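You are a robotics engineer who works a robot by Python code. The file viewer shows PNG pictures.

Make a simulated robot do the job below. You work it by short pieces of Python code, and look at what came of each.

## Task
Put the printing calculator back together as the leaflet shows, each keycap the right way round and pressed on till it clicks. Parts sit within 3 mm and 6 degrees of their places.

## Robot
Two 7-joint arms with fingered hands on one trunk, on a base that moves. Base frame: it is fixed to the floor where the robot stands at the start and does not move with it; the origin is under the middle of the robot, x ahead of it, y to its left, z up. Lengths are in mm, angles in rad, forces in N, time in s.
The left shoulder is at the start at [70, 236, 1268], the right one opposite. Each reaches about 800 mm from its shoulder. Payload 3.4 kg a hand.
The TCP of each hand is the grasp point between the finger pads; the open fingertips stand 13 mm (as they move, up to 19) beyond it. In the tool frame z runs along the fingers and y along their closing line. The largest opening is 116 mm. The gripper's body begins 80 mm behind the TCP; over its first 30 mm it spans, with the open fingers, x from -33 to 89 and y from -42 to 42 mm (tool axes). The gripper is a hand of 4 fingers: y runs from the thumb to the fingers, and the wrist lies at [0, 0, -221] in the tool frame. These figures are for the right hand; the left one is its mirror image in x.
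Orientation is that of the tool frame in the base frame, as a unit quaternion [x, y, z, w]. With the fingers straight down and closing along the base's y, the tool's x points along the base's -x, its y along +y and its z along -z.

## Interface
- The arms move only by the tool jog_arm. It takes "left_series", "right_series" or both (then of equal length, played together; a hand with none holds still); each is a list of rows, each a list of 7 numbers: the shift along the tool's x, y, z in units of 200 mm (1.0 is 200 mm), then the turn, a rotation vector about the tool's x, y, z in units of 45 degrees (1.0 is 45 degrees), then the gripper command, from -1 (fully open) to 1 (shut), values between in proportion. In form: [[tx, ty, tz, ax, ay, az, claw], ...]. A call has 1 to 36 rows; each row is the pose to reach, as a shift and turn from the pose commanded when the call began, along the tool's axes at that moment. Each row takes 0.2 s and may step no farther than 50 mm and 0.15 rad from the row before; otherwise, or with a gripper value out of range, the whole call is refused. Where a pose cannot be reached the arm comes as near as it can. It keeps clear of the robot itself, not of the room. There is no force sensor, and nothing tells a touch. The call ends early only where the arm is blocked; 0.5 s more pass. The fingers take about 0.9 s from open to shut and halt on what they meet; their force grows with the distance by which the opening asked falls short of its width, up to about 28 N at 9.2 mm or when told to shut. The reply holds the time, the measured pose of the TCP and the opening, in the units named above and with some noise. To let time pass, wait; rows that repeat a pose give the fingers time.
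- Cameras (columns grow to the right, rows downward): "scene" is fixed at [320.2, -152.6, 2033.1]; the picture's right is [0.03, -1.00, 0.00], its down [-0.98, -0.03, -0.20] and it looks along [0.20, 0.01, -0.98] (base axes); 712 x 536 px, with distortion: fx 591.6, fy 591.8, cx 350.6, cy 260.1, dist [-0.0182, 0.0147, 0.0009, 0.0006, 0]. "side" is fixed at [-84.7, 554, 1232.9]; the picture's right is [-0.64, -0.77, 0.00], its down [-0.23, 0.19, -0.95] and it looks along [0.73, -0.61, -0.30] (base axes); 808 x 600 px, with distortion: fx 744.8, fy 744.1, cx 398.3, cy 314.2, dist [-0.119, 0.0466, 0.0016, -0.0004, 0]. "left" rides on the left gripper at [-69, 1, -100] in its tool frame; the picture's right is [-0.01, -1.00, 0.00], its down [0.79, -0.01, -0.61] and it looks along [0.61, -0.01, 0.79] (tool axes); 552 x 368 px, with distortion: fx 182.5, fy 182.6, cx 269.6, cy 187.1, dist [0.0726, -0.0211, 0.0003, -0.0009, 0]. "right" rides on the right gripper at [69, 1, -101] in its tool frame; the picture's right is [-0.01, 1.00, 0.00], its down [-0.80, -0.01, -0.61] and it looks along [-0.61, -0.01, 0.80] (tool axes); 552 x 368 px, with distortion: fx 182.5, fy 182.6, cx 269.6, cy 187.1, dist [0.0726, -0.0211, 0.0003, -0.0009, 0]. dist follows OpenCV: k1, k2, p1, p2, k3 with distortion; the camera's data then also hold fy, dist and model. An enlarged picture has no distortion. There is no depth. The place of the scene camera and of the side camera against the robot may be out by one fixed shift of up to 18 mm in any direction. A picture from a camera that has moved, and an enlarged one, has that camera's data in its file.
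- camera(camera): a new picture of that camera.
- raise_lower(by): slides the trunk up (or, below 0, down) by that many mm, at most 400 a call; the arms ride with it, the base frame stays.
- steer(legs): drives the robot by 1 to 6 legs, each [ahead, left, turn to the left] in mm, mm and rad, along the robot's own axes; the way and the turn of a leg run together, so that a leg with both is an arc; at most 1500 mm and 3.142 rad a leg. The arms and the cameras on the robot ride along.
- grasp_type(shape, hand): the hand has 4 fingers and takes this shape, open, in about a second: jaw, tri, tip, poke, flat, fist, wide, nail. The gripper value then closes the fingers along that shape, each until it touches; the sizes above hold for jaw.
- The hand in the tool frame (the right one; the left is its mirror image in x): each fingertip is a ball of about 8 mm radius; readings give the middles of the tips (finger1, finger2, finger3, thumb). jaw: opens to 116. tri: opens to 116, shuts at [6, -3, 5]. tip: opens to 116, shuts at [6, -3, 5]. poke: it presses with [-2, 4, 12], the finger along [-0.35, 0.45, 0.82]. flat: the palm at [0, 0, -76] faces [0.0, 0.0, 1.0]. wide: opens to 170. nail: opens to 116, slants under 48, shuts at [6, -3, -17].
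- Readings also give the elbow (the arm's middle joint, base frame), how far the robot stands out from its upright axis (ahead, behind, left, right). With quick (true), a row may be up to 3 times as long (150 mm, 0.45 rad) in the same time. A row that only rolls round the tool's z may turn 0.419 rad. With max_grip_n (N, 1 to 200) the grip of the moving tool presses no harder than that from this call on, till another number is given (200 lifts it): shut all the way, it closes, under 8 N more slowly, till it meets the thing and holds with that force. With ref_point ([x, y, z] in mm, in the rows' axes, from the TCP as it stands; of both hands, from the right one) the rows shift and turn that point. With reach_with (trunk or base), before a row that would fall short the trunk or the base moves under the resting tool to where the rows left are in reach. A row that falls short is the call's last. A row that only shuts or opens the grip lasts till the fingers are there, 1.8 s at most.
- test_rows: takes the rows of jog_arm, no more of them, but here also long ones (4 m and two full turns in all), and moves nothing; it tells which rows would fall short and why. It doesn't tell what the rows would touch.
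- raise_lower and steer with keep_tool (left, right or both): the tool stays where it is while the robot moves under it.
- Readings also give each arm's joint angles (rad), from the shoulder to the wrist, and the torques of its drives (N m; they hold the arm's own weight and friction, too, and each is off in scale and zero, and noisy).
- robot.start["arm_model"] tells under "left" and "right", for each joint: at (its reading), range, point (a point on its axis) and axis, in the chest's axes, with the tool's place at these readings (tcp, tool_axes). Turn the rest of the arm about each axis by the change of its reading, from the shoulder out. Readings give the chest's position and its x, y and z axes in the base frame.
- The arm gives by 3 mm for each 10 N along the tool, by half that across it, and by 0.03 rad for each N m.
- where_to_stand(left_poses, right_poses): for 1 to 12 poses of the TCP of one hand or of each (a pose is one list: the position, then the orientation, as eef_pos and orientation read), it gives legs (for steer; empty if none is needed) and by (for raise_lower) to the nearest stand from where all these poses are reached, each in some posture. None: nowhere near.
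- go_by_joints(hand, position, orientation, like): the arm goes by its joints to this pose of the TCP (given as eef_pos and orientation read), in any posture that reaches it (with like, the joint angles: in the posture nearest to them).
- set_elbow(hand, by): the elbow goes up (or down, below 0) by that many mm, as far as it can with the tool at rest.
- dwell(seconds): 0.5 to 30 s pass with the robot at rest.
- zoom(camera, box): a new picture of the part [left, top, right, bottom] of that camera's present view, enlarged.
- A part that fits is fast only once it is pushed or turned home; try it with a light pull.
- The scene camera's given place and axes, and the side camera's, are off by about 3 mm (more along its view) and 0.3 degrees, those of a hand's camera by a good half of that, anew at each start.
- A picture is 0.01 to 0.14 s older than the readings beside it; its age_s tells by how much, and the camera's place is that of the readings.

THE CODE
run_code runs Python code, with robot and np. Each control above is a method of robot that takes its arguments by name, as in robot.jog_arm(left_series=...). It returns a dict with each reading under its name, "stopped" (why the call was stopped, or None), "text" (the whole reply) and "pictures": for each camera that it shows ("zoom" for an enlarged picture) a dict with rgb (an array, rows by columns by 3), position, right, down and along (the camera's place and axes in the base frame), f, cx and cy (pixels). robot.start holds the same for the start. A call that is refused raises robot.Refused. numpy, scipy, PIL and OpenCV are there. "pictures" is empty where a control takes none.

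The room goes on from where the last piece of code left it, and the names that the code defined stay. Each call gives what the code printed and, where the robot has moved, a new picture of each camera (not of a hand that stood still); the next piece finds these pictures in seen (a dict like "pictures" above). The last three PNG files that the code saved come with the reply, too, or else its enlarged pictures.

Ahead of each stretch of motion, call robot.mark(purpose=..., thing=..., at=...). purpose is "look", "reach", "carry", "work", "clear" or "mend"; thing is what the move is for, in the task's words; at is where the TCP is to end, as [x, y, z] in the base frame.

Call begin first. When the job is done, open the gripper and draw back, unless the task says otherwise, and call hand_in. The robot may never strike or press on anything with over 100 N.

Request:
begin()

```text
The code runs in /workdir/runs/start0.
time_s: 0.0
left_eef_pos: [532.1, 200.1, 1148.6]
left_orientation: [0.0, 1.0, 0.0, 0.0]
left_width: 115.8
left_shape: jaw
left_fingertips: [[-18.4, 66.4, 4.8], [18.5, 66.4, 5.1], [19.6, -65.7, 4.9], [-19.3, -65.1, 5.7]]
left_joint angles: [1.723, 0.682, -1.47, 1.438, -1.478, 1.78, -0.798]
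left_joint torques: [13.75, -1.49, 8.98, 0.21, 0.07, 0.19, -0.03]
left_elbow: [295.9, 384.1, 1309.0]
right_eef_pos: [371.7, -175.1, 1126.1]
right_orientation: [0.002, 1.0, 0.0, 0.001]
right_width: 116.1
right_shape: jaw
right_fingertips: [[18.9, 66.3, 5.5], [-18.6, 66.4, 4.7], [-19.0, -66.9, 4.7], [19.0, -66.2, 4.8]]
right_joint angles: [-0.565, 2.353, 0.775, 2.197, -1.014, 1.241, 2.611]
right_joint torques: [7.83, 2.32, 4.35, -3.11, 0.03, 0.01, 0.01]
right_elbow: [200.2, -413.9, 1429.9]
trunk travel left (down, up): [-775.0, 165.0]
robot x, y, heading: [-0.8, 1.4, -0.0]
stands out: [628.0, 263.0, 454.0, 490.0]
chest position: [3.2, -1.0, 1267.2]
chest axes: [[1.0, 0.0, -0.0028], [0.0, 1.0, 0.0], [0.0028, 0.0, 1.0]]
at 0 s; pictures: scene, right, left, side
```

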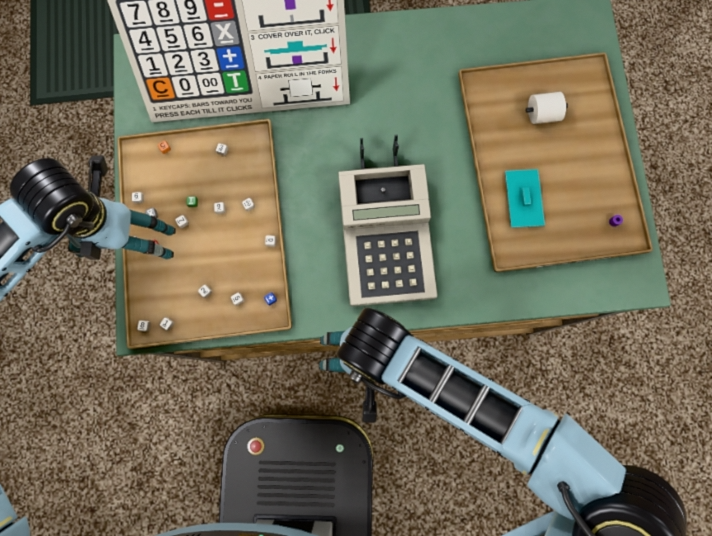

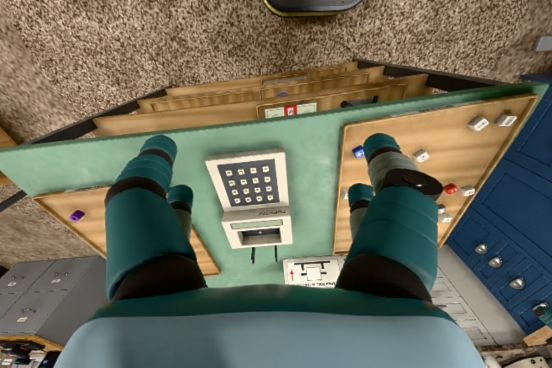

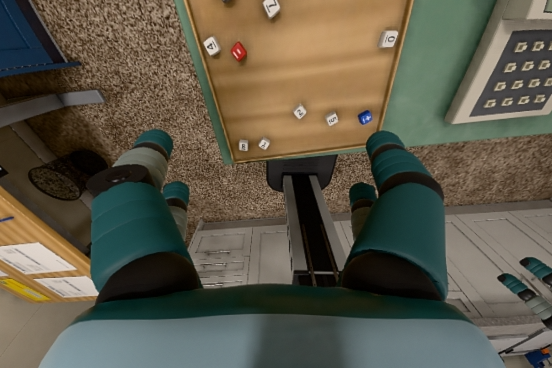

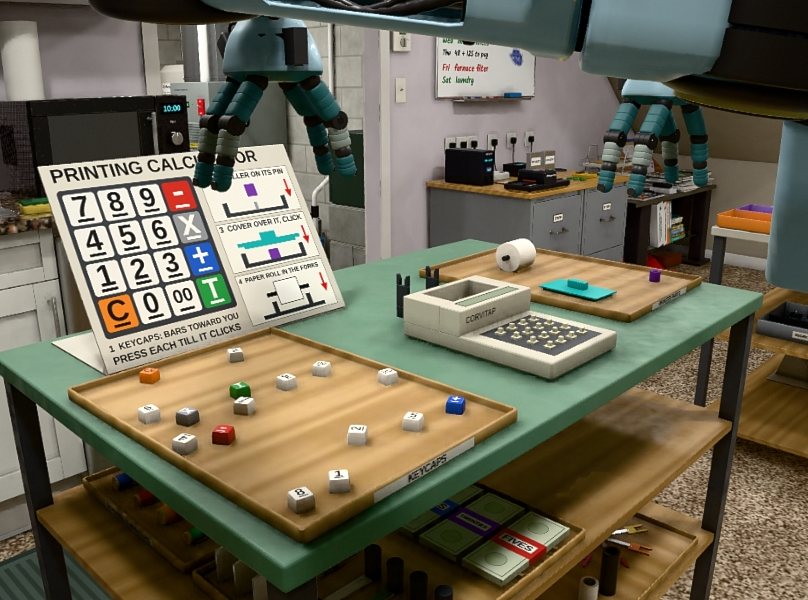

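```python
from PIL import Image
import cv2
def sv(p,name):
    Image.fromarray(p['rgb'] if isinstance(p,dict) else p).save(name)
print(robot.start.keys())
for k,v in robot.start['pictures'].items(): print(k,{a:b for a,b in v.items() if a!='rgb'})
print(robot.start['arm_model'])
z=robot.zoom(camera='side',box=[30,130,360,390]); sv(z['pictures']['zoom'],'a.png')
print({a:b for a,b in z['pictures']['zoom'].items() if a!='rgb'}, z['pictures']['zoom']['rgb'].shape)
z=robot.zoom(camera='scene',box=[100,0,360,130]); sv(z['pictures']['zoom'],'b.png')
z=robot.zoom(camera='scene',box=[320,130,460,310]); sv(z['pictures']['zoom'],'c.png')
```

```text
dict_keys(['stopped', 'text', 'time_s', 'left_eef_pos', 'left_orientation', 'left_width', 'left_shape', 'left_fingertips', 'left_joint angles', 'left_joint torques', 'left_elbow', 'right_eef_pos', 'right_orientation', 'right_width', 'right_shape', 'right_fingertips', 'right_joint angles', 'right_joint torques', 'right_elbow', 'trunk travel left (down, up)', 'robot x, y, heading', 'stands out', 'chest position', 'chest axes', 'pictures', 'arm_model'])
scene {'position': array([ 320.2, -152.6, 2033.1]), 'right': array([ 0.0277, -0.9996,  0.    ]), 'down': array([-0.9794, -0.0272, -0.2001]), 'along': array([ 0.2001,  0.0056, -0.9798]), 'f': 591.6, 'cx': 350.6, 'cy': 260.1, 'fy': 591.8, 'dist': array([-0.0182,  0.0147,  0.0009,  0.0006,  0.    ]), 'model': 'radial', 'age_s': 0.048}
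right {'position': array([ 302.3, -176. , 1226.7]), 'right': array([0.0122, 0.9999, 0.0018]), 'down': array([ 0.7932, -0.0108,  0.6087]), 'along': array([ 0.6087, -0.0059, -0.7933]), 'f': 182.5, 'cx': 269.6, 'cy': 187.1, 'fy': 182.6, 'dist': array([ 0.0726, -0.0211,  0.0003, -0.0009,  0.    ]), 'model': 'radial', 'age_s': 0.019}
left {'position': array([ 601.7,  199.8, 1250.5]), 'right': array([ 0.0096, -0.9999, -0.0015]), 'down': array([-0.7925, -0.0085,  0.6097]), 'along': array([-0.6097, -0.0047, -0.7927]), 'f': 182.5, 'cx': 269.6, 'cy': 187.1, 'fy': 182.6, 'dist': array([ 0.0726, -0.0211,  0.0003, -0.0009,  0.    ]), 'model': 'radial', 'age_s': 0.026}
side {'position': array([ -84.7,  554. , 1232.9]), 'right': array([-0.6369, -0.771 ,  0.    ]), 'down': array([-0.2334,  0.1928, -0.9531]), 'along': array([ 0.7348, -0.607 , -0.3027]), 'f': 744.8, 'cx': 398.3, 'cy': 314.2, 'fy': 744.1, 'dist': array([-0.119 ,  0.0466,  0.0016, -0.0004,  0.    ]), 'model': 'radial', 'age_s': 0.021}
{'left': {'at': [1.72264, 0.68242, -1.46992, 1.43815, -1.47777, 1.77971, -0.79796], 'range': [[-1.15192, 2.96706], [-0.40143, 2.56563], [-2.56563, 2.56563], [0.03491, 2.51327], [-2.86234, 2.86234], [-2.00713, 2.00713], [-3.00197, 3.00197]], 'point': [[66.5, 169.2, 0.3], [66.5, 236.1, 0.3], [129.4, 287.9, 10.1], [293.6, 386.5, 38.6], [381.1, 341.1, 61.6], [525.7, 200.3, 105.0], [525.8, 200.3, 50.0]], 'axis': [[0.0, -1.0, 0.0], [-0.154, 0.0, 0.9881], [-0.7668, -0.6306, -0.1195], [0.2159, -0.0781, -0.9733], [-0.7006, 0.682, -0.2102], [0.6973, 0.7168, 0.0018], [-0.0032, 0.0007, 1.0]], 'slides': [False, False, False, False, False, False, False], 'tcp': [526.4, 200.2, -116.4], 'tool_axes': [[-1.0, -0.0013, -0.0032], [-0.0013, 1.0, -0.0007], [0.0032, -0.0007, -1.0]]}, 'right': {'at': [-0.56601, 2.35358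, 0.77493, 2.19754, -1.01369, 1.24145, 2.61101], 'range': [[-1.15192, 2.96706], [-0.40143, 2.56563], [-2.56563, 2.56563], [0.03491, 2.51327], [-2.86234, 2.86234], [-2.00713, 2.00713], [-3.00197, 3.00197]], 'point': [[66.5, -169.1, 0.3], [66.5, -236.0, 0.3], [97.4, -294.2, 49.2], [194.4, -415.8, 164.5], [264.6, -344.8, 148.0], [364.3, -176.5, 82.2], [364.7, -176.4, 27.2]], 'axis': [[0.0, -1.0, 0.0], [-0.8456, 0.0, 0.5339], [0.3765, -0.709, 0.5963], [-0.3212, 0.5039, 0.8018], [0.483, 0.8155, -0.319], [-0.8613, 0.5081, -0.005], [0.0067, 0.0015, -1.0]], 'slides': [False, False, False, False, False, False, False], 'tcp': [365.8, -176.1, -139.3], 'tool_axes': [[-1.0, 0.0024, -0.0067], [0.0024, 1.0, 0.0015], [0.0067, 0.0015, -1.0]]}}
{'position': array([ -84.7,  554. , 1232.9]), 'right': array([-0.6369, -0.771 ,  0.    ]), 'down': array([-0.2334,  0.1928, -0.9531]), 'along': array([ 0.7348, -0.607 , -0.3027]), 'f': 1668.7, 'cx': 874.0, 'cy': 428.7, 'age_s': 0.021} (603, 808, 3)
at 0 s; pictures: a.png, b.png, c.png
```

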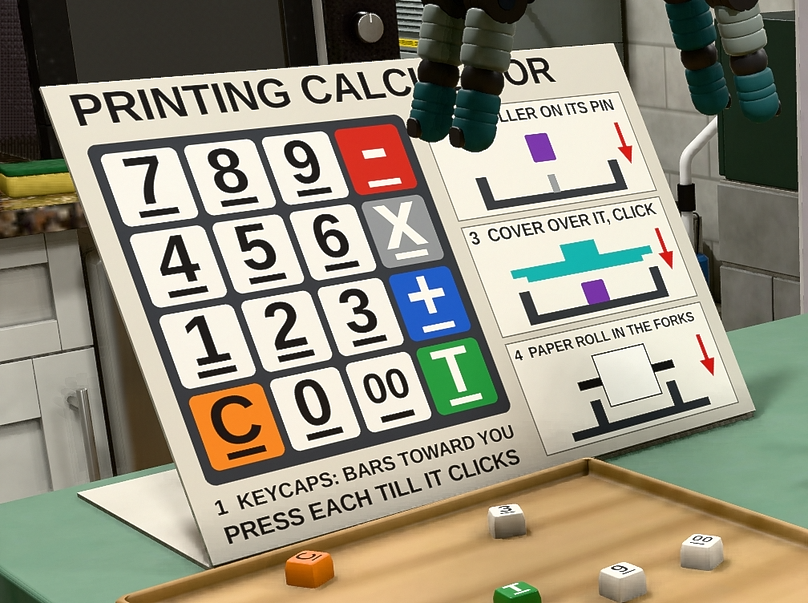

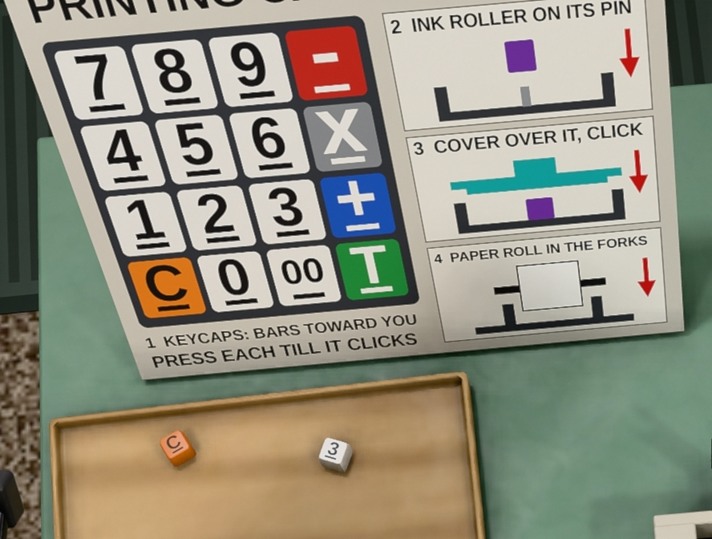

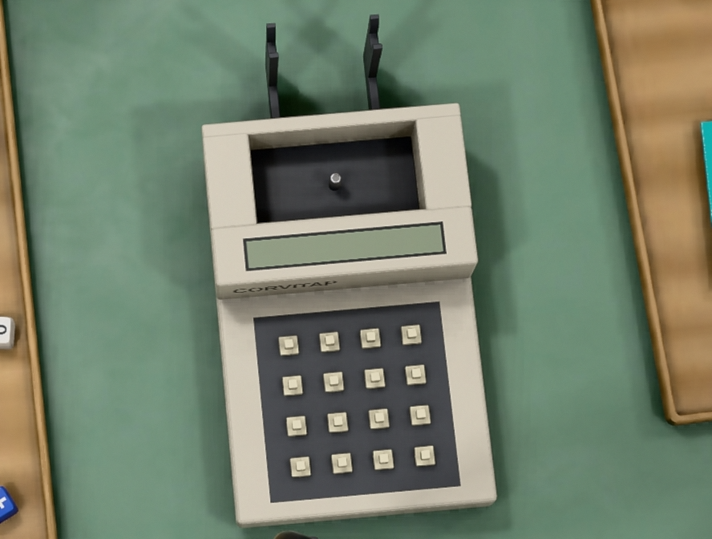

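```python
Z={}
def zm(cam,box,name=None):
    p=robot.zoom(camera=cam,box=box)['pictures']['zoom']
    if name: sv(p,name); Z[name]=p
    return p
zm('scene',[110,120,290,255],'a.png')
zm('scene',[110,225,290,360],'b.png')
zm('scene',[480,70,660,250],'c.png')
```

```text
at 0 s; pictures: a.png, b.png, c.png
```

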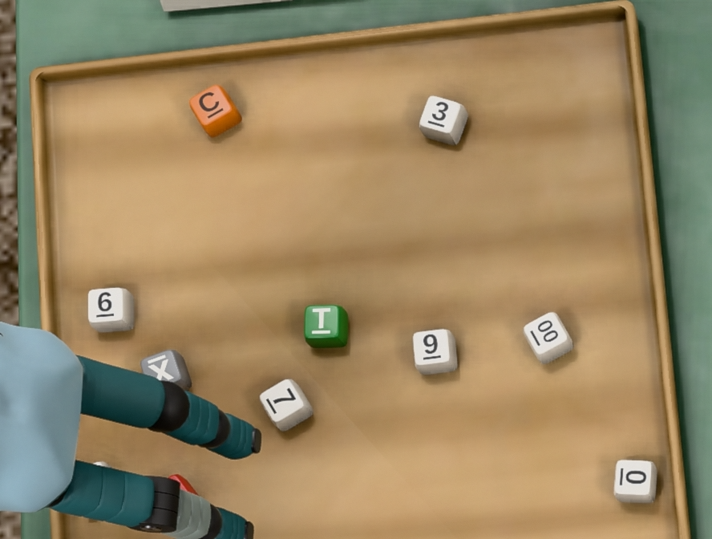

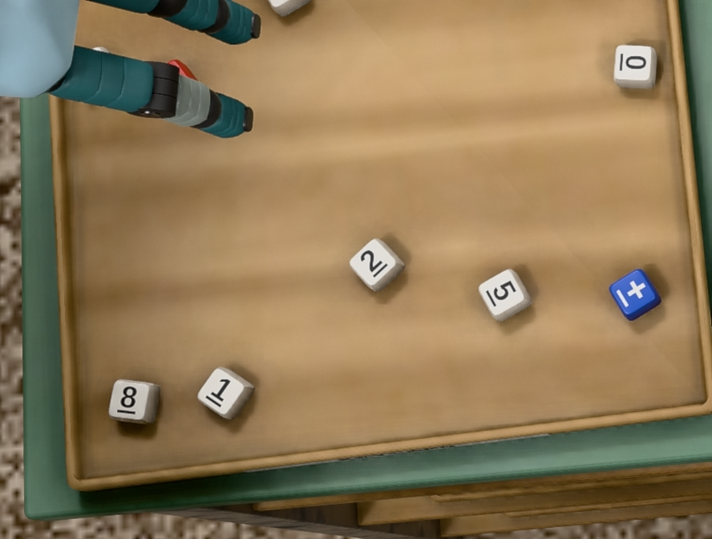

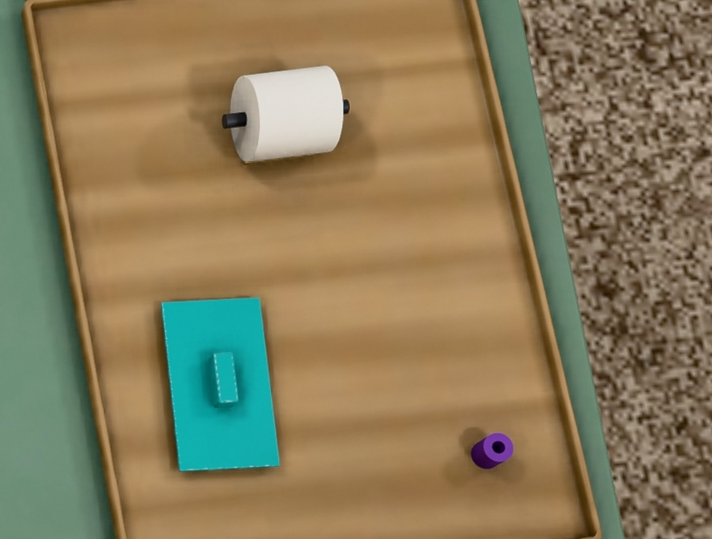

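```python
zm('side',[385,240,625,400],'d.png')
zm('side',[110,330,330,480],'e.png')
zm('side',[270,340,490,525],'f.png')
```

```text
at 0 s; pictures: d.png, e.png, f.png
```

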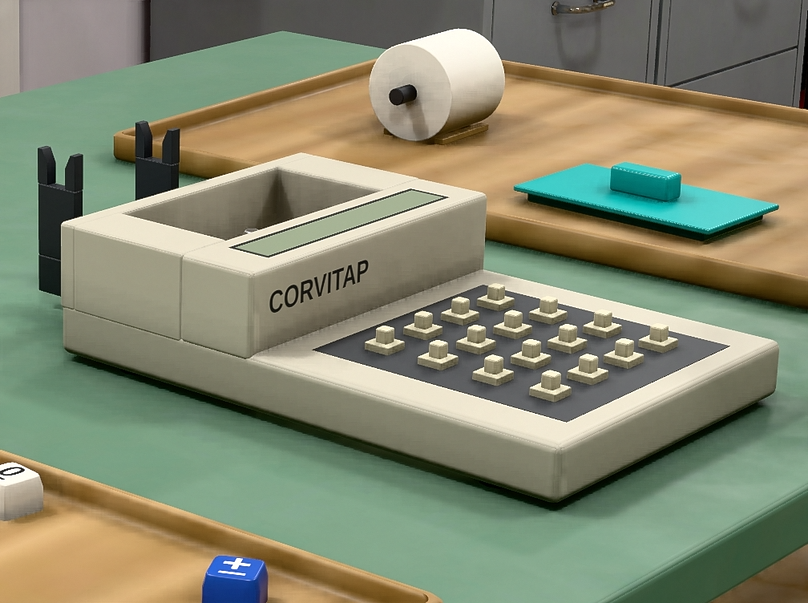

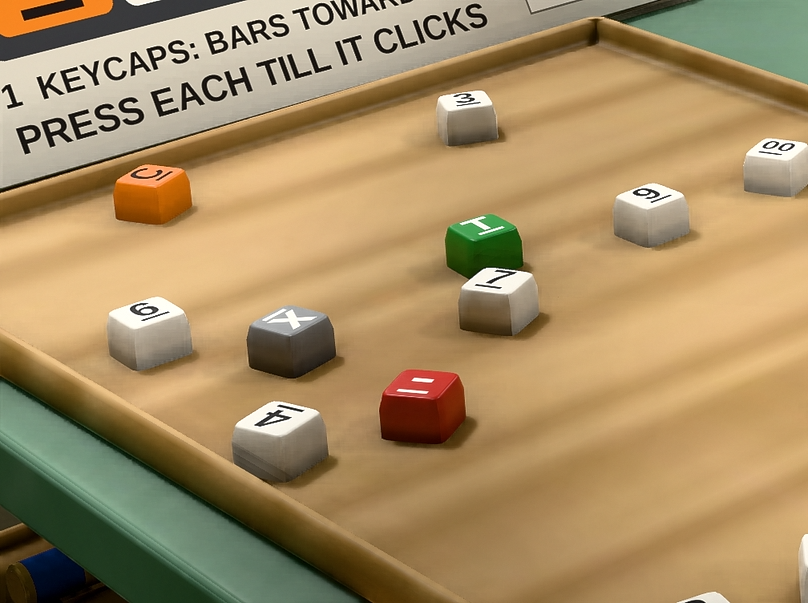

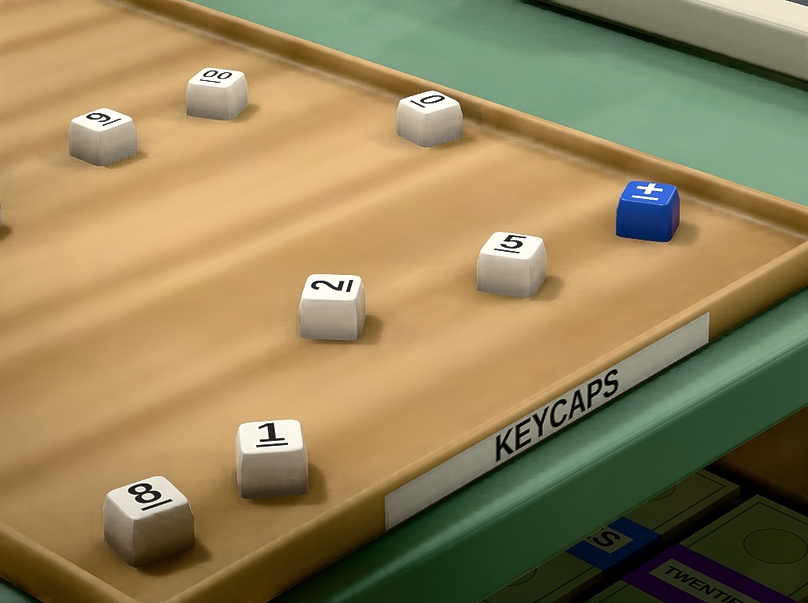

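```python
from scipy.spatial.transform import Rotation as Rot
from scipy.optimize import least_squares
np.set_printoptions(precision=2,suppress=True,linewidth=160)
def camR(c): return np.array([c['right'],c['down'],c['along']],float)
def camK(c): return np.array([[c['f'],0,c['cx']],[0,c.get('fy',c['f']),c['cy']],[0,0,1.]])
def proj(c,P):
    P=np.atleast_2d(np.array(P,float)); Q=(P-c['position'])@camR(c).T
    x=Q[:,0]/Q[:,2]; y=Q[:,1]/Q[:,2]
    if 'dist' in c:
        k1,k2,p1,p2,k3=c['dist']; r2=x*x+y*y; d=1+k1*r2+k2*r2*r2+k3*r2**3
        x,y=x*d+2*p1*x*y+p2*(r2+2*x*x), y*d+p1*(r2+2*y*y)+2*p2*x*y
    return np.stack([c['f']*x+c['cx'],c.get('fy',c['f'])*y+c['cy']],1)
def ray(c,uv):
    uv=np.array(uv,float).reshape(-1,1,2)
    n=cv2.undistortPointsIter(uv,camK(c),np.array(c.get('dist',np.zeros(5)),float),None,None,(3,50,1e-9)).reshape(-1,2)
    d=np.c_[n,np.ones(len(n))]@camR(c)
    return d/np.linalg.norm(d,axis=1)[:,None]
def onz(c,uv,z):
    d=ray(c,uv); t=(z-c['position'][2])/d[:,2]
    return c['position']+d*t[:,None]
def tri(obs):
    A=np.zeros((3,3)); b=np.zeros(3); L=[]
    for c,uv in obs:
        d=ray(c,uv)[0]; M=np.eye(3)-np.outer(d,d); A+=M; b+=M@c['position']; L.append((M,c['position']))
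    P=np.linalg.solve(A,b)
    return P,[round(float(np.linalg.norm(M@(P-o))),2) for M,o in L]
P0=robot.start['pictures']
cD=Z['d.png']
zs=zm('scene',[332,215,452,305],'g.png')
zd=zm('side',[485,295,620,385],'h.png')
print(zs['rgb'].shape,zs['f'],zd['f'])
```

```text
(539, 712, 3) 3508.7 4378.2
at 0 s; pictures: g.png, h.png
```

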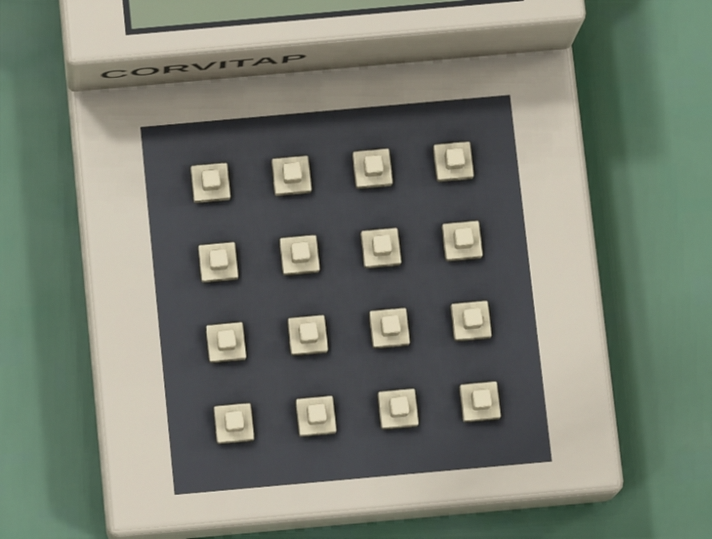

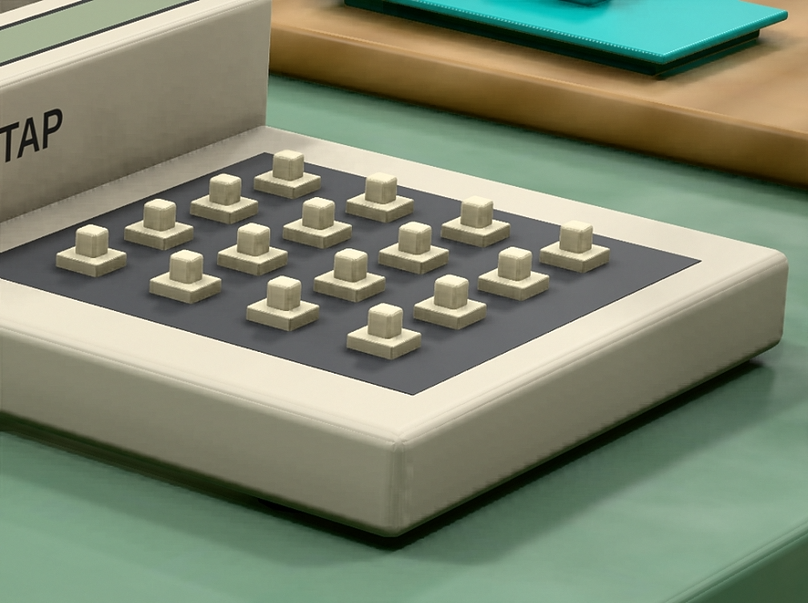

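```python
S_sc=np.array([(211,178),(292,171),(374,163),(455,156),(219,258),(301,251),(382,243),(464,236),(226,339),(309,331),(391,324),(473,316),(234,420),(317,413),(400,405),(483,398)],float)
S_sd=np.array([(92,230),(160,204),(225,179),(288,155),(186,256),(253,228),(319,202),(381,177),(284,281),(351,253),(415,226),(477,201),(385,308),(451,279),(515,252),(576,225)],float)
for a,b in zip(S_sc,S_sd):
    print(tri([(zs,a),(zd,b)]))
print('plate',tri([(zs,(174.5,494)),(zd,(412,395))]),tri([(zs,(551.5,461)),(zd,(702,261))]))
def Rq(q): return Rot.from_quat(q).as_matrix()
def tips(r,h):
    return np.array(r[h+'_eef_pos'])+np.array(r[h+'_fingertips'])@Rq(r[h+'_orientation']).T
def mark(p,pts,col=(255,0,0),r=3):
    im=np.ascontiguousarray(p['rgb'].copy()) if isinstance(p,dict) else p
    for u in np.atleast_2d(pts):
        if np.all(np.abs(u)<1e4): cv2.circle(im,(int(round(u[0]*16)),int(round(u[1]*16))),r*16,col,1,cv2.LINE_AA,4)
    return im
tl=tips(robot.start,'left'); tr=tips(robot.start,'right')
print(tl,tr)
p=zm('side',[180,60,380,210]); sv(mark(p,proj(p,tl)),'a.png')
p=zm('scene',[100,185,220,275]); sv(mark(p,proj(p,tl)),'b.png')
p=zm('side',[580,100,720,205]); sv(mark(p,proj(p,tr)),'c.png')
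```

```text
(array([ 582.03, -179.57,  901.36]), [1.6, 1.6])
(array([ 585.02, -206.39,  901.42]), [1.73, 1.73])
(array([ 588.44, -233.54,  901.27]), [1.82, 1.82])
(array([ 591.5 , -260.38,  901.24]), [1.9, 1.9])
(array([ 555.18, -182.71,  901.26]), [1.47, 1.47])
(array([ 558.24, -209.64,  901.53]), [1.46, 1.46])
(array([ 561.32, -236.49,  901.63]), [1.85, 1.85])
(array([ 564.47, -263.45,  901.57]), [1.8, 1.8])
(array([ 528.04, -185.54,  901.8 ]), [1.44, 1.44])
(array([ 531.35, -212.76,  901.73]), [1.59, 1.59])
(array([ 534.38, -239.61,  901.79]), [1.61, 1.61])
(array([ 537.67, -266.61,  901.53]), [1.82, 1.82])
(array([ 501.27, -188.66,  901.91]), [1.39, 1.39])
(array([ 504.32, -215.67,  901.93]), [1.39, 1.39])
(array([ 507.59, -242.84,  901.66]), [1.59, 1.59])
(array([ 510.69, -269.88,  901.66]), [1.54, 1.54])
plate (array([ 477.72, -169.99,  892.52]), [1.4, 1.4]) (array([ 491.63, -293.56,  892.53]), [1.86, 1.86])
[[ 550.5  266.5 1143.8]
 [ 513.6  266.5 1143.5]
 [ 512.5  134.4 1143.7]
 [ 551.4  135.  1142.9]] [[ 353.08 -108.72 1120.56]
 [ 390.57 -108.77 1121.44]
 [ 390.44 -242.08 1121.44]
 [ 352.44 -241.22 1121.26]]
at 0 s; pictures: a.png, b.png, c.png
```

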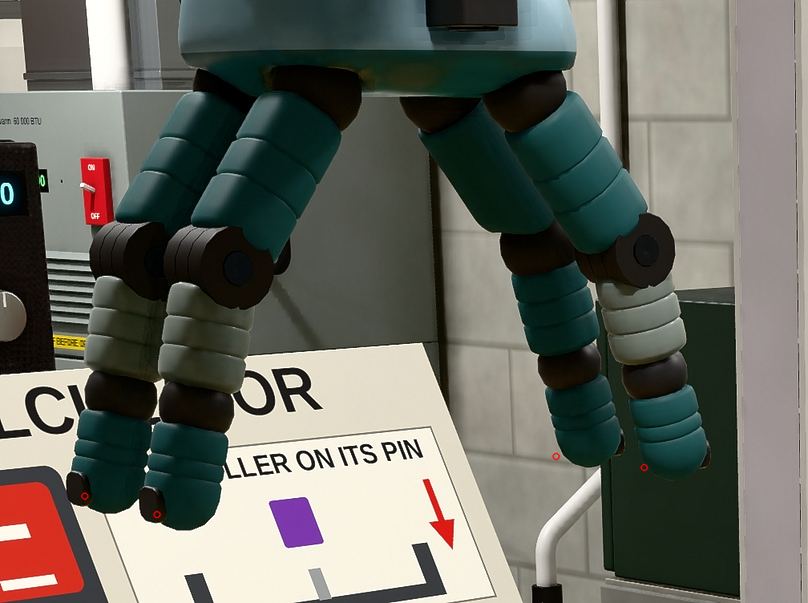

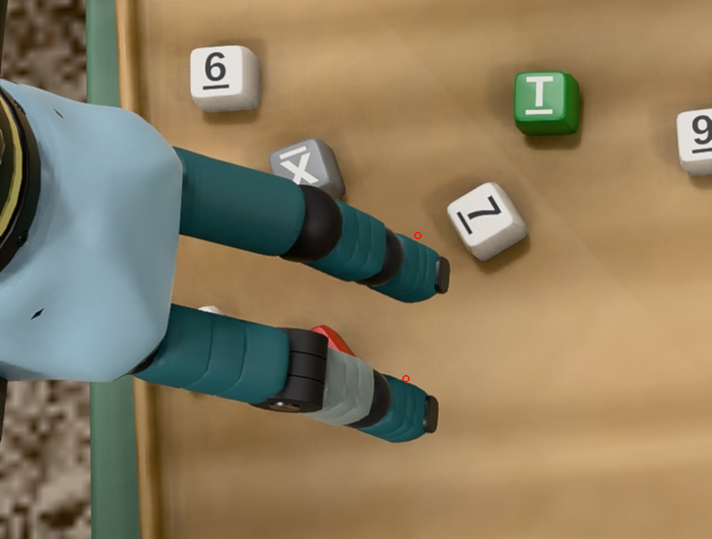

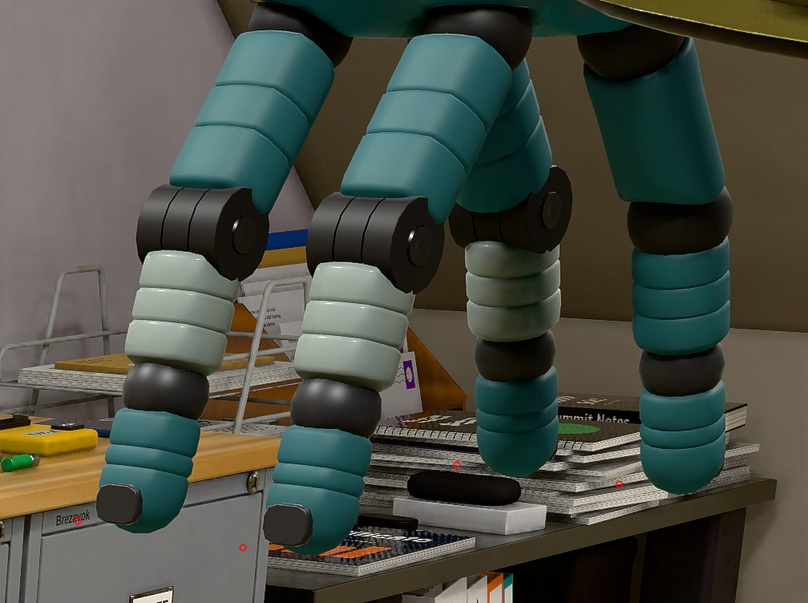

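```python
for i in range(4):
    r=robot.camera(camera='left'); p=r['pictures']['left']; print(p['position'],p['along']*100,p['right']*100, [k for k in r.keys()])
zl1=zm('left',[445,20,552,128],'a.png')
zr1=zm('right',[195,145,305,270],'b.png')
zl2=zm('left',[195,0,405,160],'c.png')
print(zl1['rgb'].shape,zl1['f'],zl1['position'],zl1['along'],zr1['f'],zl2['f'])
```

```text
[ 601.7  199.8 1250.5] [-60.97  -0.47 -79.27] [  0.96 -99.99  -0.15] ['stopped', 'text', 'taken', 'pictures']
[ 601.7  199.8 1250.5] [-60.97  -0.47 -79.27] [  0.96 -99.99  -0.15] ['stopped', 'text', 'taken', 'pictures']
[ 601.7  199.8 1250.5] [-60.97  -0.47 -79.27] [  0.96 -99.99  -0.15] ['stopped', 'text', 'taken', 'pictures']
[ 601.7  199.8 1250.5] [-60.97  -0.47 -79.27] [  0.96 -99.99  -0.15] ['stopped', 'text', 'taken', 'pictures']
(372, 552, 3) 625.8 [ 601.7  199.8 1250.5] [-0.61 -0.   -0.79] 550.0 447.3
at 0 s; pictures: a.png, b.png, c.png
```

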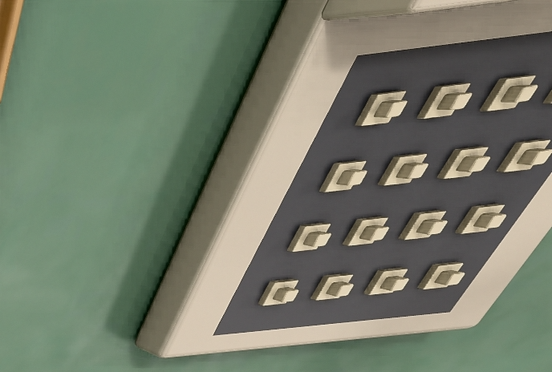

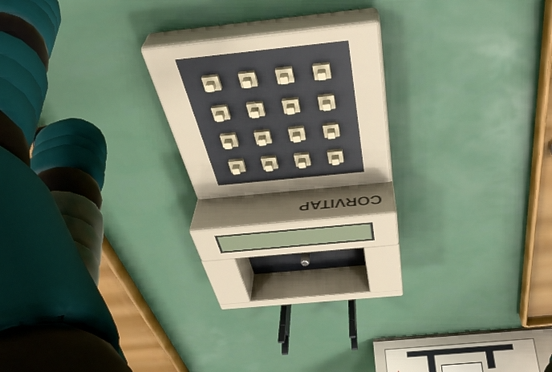

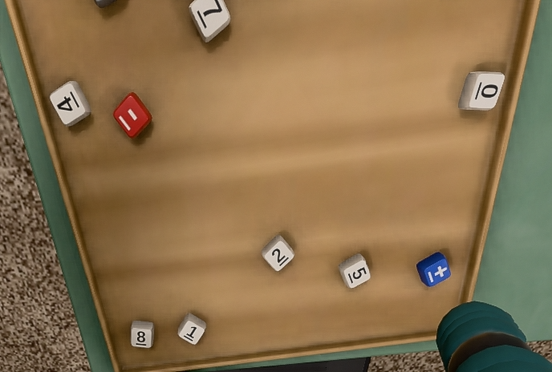

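```python
from scipy.ndimage import map_coordinates, gaussian_filter
def gray(p): 
    a=p['rgb'] if isinstance(p,dict) else p
    return a.astype(float)@np.array([.3,.59,.11])
def edge_pts(g,a,b,w=4,n=25,t0=.12,t1=.88,sign=0):
    a=np.array(a,float);b=np.array(b,float);d=(b-a)/np.linalg.norm(b-a);nr=np.array([-d[1],d[0]])
    s=np.arange(-w,w+.01,.25);out=[]
    for t in np.linspace(t0,t1,n):
        c=a+(b-a)*t
        if not(w<c[0]<g.shape[1]-w and w<c[1]<g.shape[0]-w): continue
        pr=np.mean([map_coordinates(g,[(c[1]+nr[1]*s+d[1]*k),(c[0]+nr[0]*s+d[0]*k)],order=1) for k in(-1,0,1)],0)
        gr=np.gradient(gaussian_filter(pr,2)); gr=np.abs(gr) if sign==0 else gr*sign
        i=gr.argmax()
        if 0<i<len(s)-1:
            o=(gr[i-1]-gr[i+1])/(2*(gr[i-1]-2*gr[i]+gr[i+1])+1e-12)
            out.append(c+nr*(s[i]+o*.25))
    return np.array(out)
def fitline(P):
    v=cv2.fitLine(P.astype(np.float32),cv2.DIST_HUBER,0.3,0.01,0.01).ravel().astype(float)
    return np.cross([v[2],v[3],1],[v[2]+v[0],v[3]+v[1],1])
def refquad(p,q,w=4):
    g=gray(p); L=[fitline(edge_pts(g,q[i],q[(i+1)%4],w)) for i in range(4)]
    out=[]
    for i in range(4):
        x=np.cross(L[i-1],L[i]); out.append(x[:2]/x[2])
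    return np.array(out)
# order: BL,BR,FR,FL
q_sc=refquad(zs,[(141,127),(510.5,95.5),(551.5,461),(174.5,494)])
PL=onz(zs,q_sc,892.5); print(PL, [np.linalg.norm(PL[i]-PL[i-1]) for i in range(4)])
def zoom_at(cam,P,half,asp=None,src=None):
    c=src or robot.camera(camera=cam)['pictures'][cam]
    u=proj(c,P); H,W=c['rgb'].shape[:2]
    lo=u.min(0)-half; hi=u.max(0)+half
    box=[int(max(0,lo[0])),int(max(0,lo[1])),int(min(W,hi[0]+1)),int(min(H,hi[1]+1))]
    return zm(cam,box)
zsd=zoom_at('side',PL,8)
q_sd=refquad(zsd,proj(zsd,PL+[0,0,0]),w=12); q_sd=refquad(zsd,q_sd,3)
sv(mark(zsd,q_sd),'a.png')
zr=zm('right',[205,152,292,212]); 
print(onz(zr1,[(363,171),(216,185),(175,59.5),(349.5,40)],892.5))
q_r=proj(zr,onz(zr1,[(363,171),(216,185),(175,59.5),(349.5,40)],892.5)); q_r=refquad(zr,q_r,4)
sv(mark(zr,q_r),'b.png')
print(onz(zl1,[(357,55),(449,312),(213,334)],892.5))
```

```text
[[ 602.39 -154.57  892.5 ]
 [ 616.89 -278.15  892.5 ]
 [ 493.2  -292.56  892.5 ]
 [ 478.76 -169.02  892.5 ]] [np.float64(124.46988207462267), np.float64(124.42846618649826), np.float64(124.52755554465261), np.float64(124.37843733873925)]
[[ 605.19 -155.03  892.5 ]
 [ 619.2  -277.3   892.5 ]
 [ 498.35 -288.83  892.5 ]
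 [ 484.6  -166.71  892.5 ]]
[[ 614.68 -150.56  892.5 ]
 [ 506.27 -286.62  892.5 ]
 [ 493.14 -164.65  892.5 ]]
at 0 s; pictures: a.png, b.png
```

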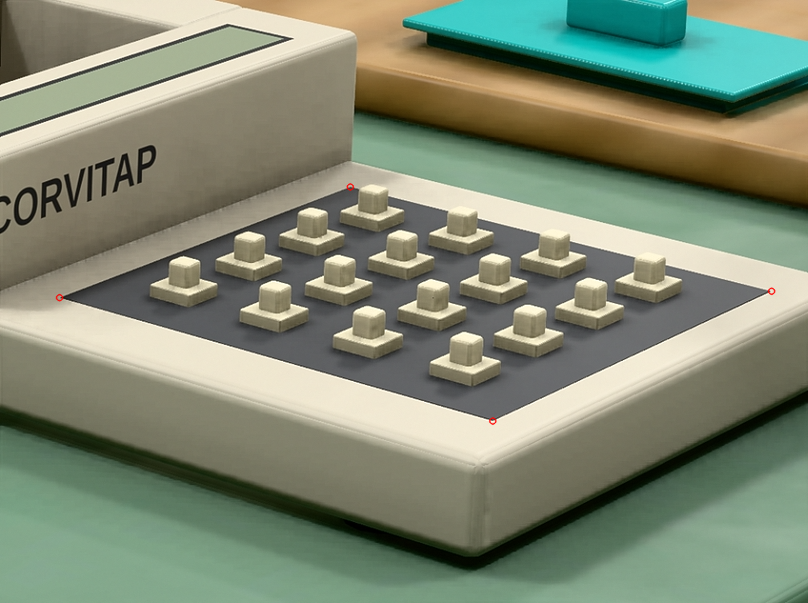

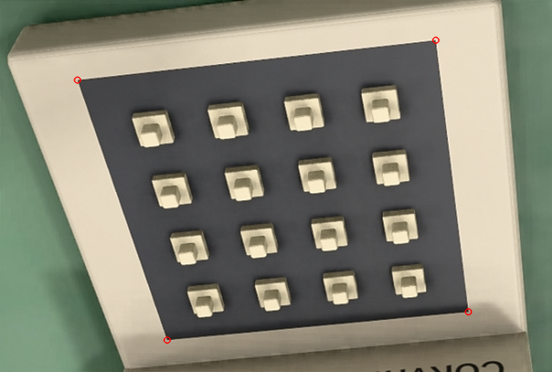

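```python
zl=zm('left',[478,30,552,122])
q_l=proj(zl,onz(zl1,[(357,55),(449,312),(213,334)],892.5))
g=gray(zl)
BRg=proj(zl,onz(zl1,[(357,55)],892.5)+(PL[1]-PL[0]))[0]
ql4=np.array([q_l[0],BRg,q_l[1],q_l[2]]); print(ql4, zl['rgb'].shape)
L=[fitline(edge_pts(g,ql4[i],ql4[(i+1)%4],5,t0=.1,t1=(.5 if i==0 else .9)) if i!=1 else edge_pts(g,ql4[2],ql4[1],5,t0=.05,t1=.45)) for i in range(4)]
q_l=np.array([(lambda x:x[:2]/x[2])(np.cross(L[i-1],L[i])) for i in range(4)])
sv(mark(zl,q_l),'a.png')
# rough keycap tops
za=zm('scene',[110,120,290,255]); zb=zm('scene',[110,225,290,360]); ze=Z['e.png']; zf=Z['f.png']
rough={'C':((za,(211,104)),(ze,(152,174))),'3':((za,(440,115)),(ze,(466,100))),'6':((za,(105,305)),(ze,(149,310))),
'T':((za,(322,321)),(ze,(483,225))),'9':((za,(431,347)),(ze,(651,195))),'00':((za,(545,333)),(ze,(776,148))),
'7':((za,(282,402)),(ze,(498,280))),'X':((za,(160,368)),(ze,(290,319))),'0':((zb,(633,63)),(zf,(429,101))),
'2':((zb,(373,262)),(zf,(332,286))),'5':((zb,(502,292)),(zf,(511,244))),'+':((zb,(634,292)),(zf,(648,192))),
'8':((zb,(128,400)),(zf,(149,493))),'1':((zb,(221,392)),(zf,(271,435)))}
K0={}
for k,o in rough.items():
    P,e=tri(o); K0[k]=P; print(k,P,e)
zt=np.mean([v[2] for v in K0.values()])
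K0['4']=onz(ze,(280,415),zt)[0]; K0['-']=onz(ze,(423,384),zt)[0]
print(K0['4'],K0['-'],zt)
```

```text
[[321.24  20.06]
 [689.84 -27.1 ]
 [429.98 323.75]
 [151.09 349.75]] (372, 552, 3)
C [785.06 246.83 883.87] [1.99, 1.99]
3 [782.34 126.55 883.68] [1.85, 1.85]
6 [673.78 291.5  884.59] [1.55, 1.55]
T [668.46 179.47 884.26] [1.33, 1.33]
9 [656.02 122.36 884.02] [1.52, 1.52]
00 [665.24  64.53 883.97] [1.32, 1.32]
7 [625.18 196.78 884.13] [0.89, 0.89]
X [641.08 260.19 884.01] [1.57, 1.57]
0 [590.25  15.27 884.07] [1.14, 1.14]
2 [485.25 139.39 884.13] [0.7, 0.7]
5 [472.01  74.23 884.18] [0.65, 0.65]
+ [473.86   8.76 883.87] [0.64, 0.64]
8 [413.54 254.31 885.47] [0.43, 0.43]
1 [419.   209.54 884.44] [0.14, 0.14]
[580.12 289.07 884.19] [572.12 248.74 884.19] 884.1917896585277
at 0 s; pictures: a.png
```

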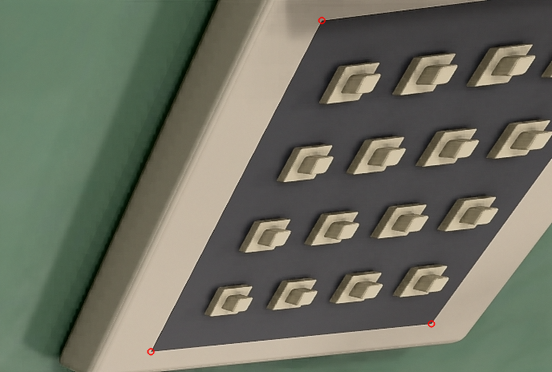

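```python
def rect(c,C,half=16,res=0.125,yaw=0):
    # top view: image up = +x (turned by yaw), image right = -y
    n=int(2*half/res); s=(np.arange(n)-(n-1)/2)*res
    U,V=np.meshgrid(s,s)
    ex=np.array([np.cos(yaw),np.sin(yaw),0]); ey=np.array([-np.sin(yaw),np.cos(yaw),0])
    P=np.array(C,float)-V[...,None]*ex-U[...,None]*ey
    uv=proj(c,P.reshape(-1,3)).reshape(n,n,2).astype(np.float32)
    return cv2.remap(c['rgb'],uv[...,0],uv[...,1],cv2.INTER_CUBIC)
def zoom6(cam,P,src=None,m=6.0):
    c=src or robot.camera(camera=cam)['pictures'][cam]
    u=proj(c,P).mean(0); H,W=c['rgb'].shape[:2]; w=W/m;h=H/m
    if not(0<u[0]<W and 0<u[1]<H): return None
    x0=int(np.clip(u[0]-w/2,0,W-w)); y0=int(np.clip(u[1]-h/2,0,H-h))
    return zm(cam,[x0,y0,int(x0+w),int(y0+h)])
def tile(ims,n):
    h,w=ims[0].shape[:2]; ims=list(ims)
    while len(ims)%n: ims.append(np.zeros_like(ims[0]))
    return np.vstack([np.hstack(ims[i:i+n]) for i in range(0,len(ims),n)])
names=['7','8','9','-','4','5','6','X','1','2','3','+','C','0','00','T']
KZ={}
for k in names:
    KZ[k]={'scene':zoom6('scene',K0[k],P0['scene']),'side':zoom6('side',K0[k],P0['side'])}
    for h in('left','right'):
        q=(K0[k]-P0[h]['position'])@P0[h]['along']
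        KZ[k][h]=zoom6(h,K0[k]+[8,3,0],P0[h]) if q>0 else None
sv(tile([rect(KZ[k]['scene'],K0[k]) for k in names],4),'a.png')
sv(tile([rect(KZ[k]['side'],K0[k]) for k in names],4),'b.png')
sv(tile([rect(KZ[k][h],K0[k]+[8,3,0],res=.25,half=22) if KZ[k][h] else np.zeros((176,176,3),np.uint8) for h in('left','right') for k in names],8),'c.png')
```

```text
at 0 s; pictures: a.png, b.png, c.png
```

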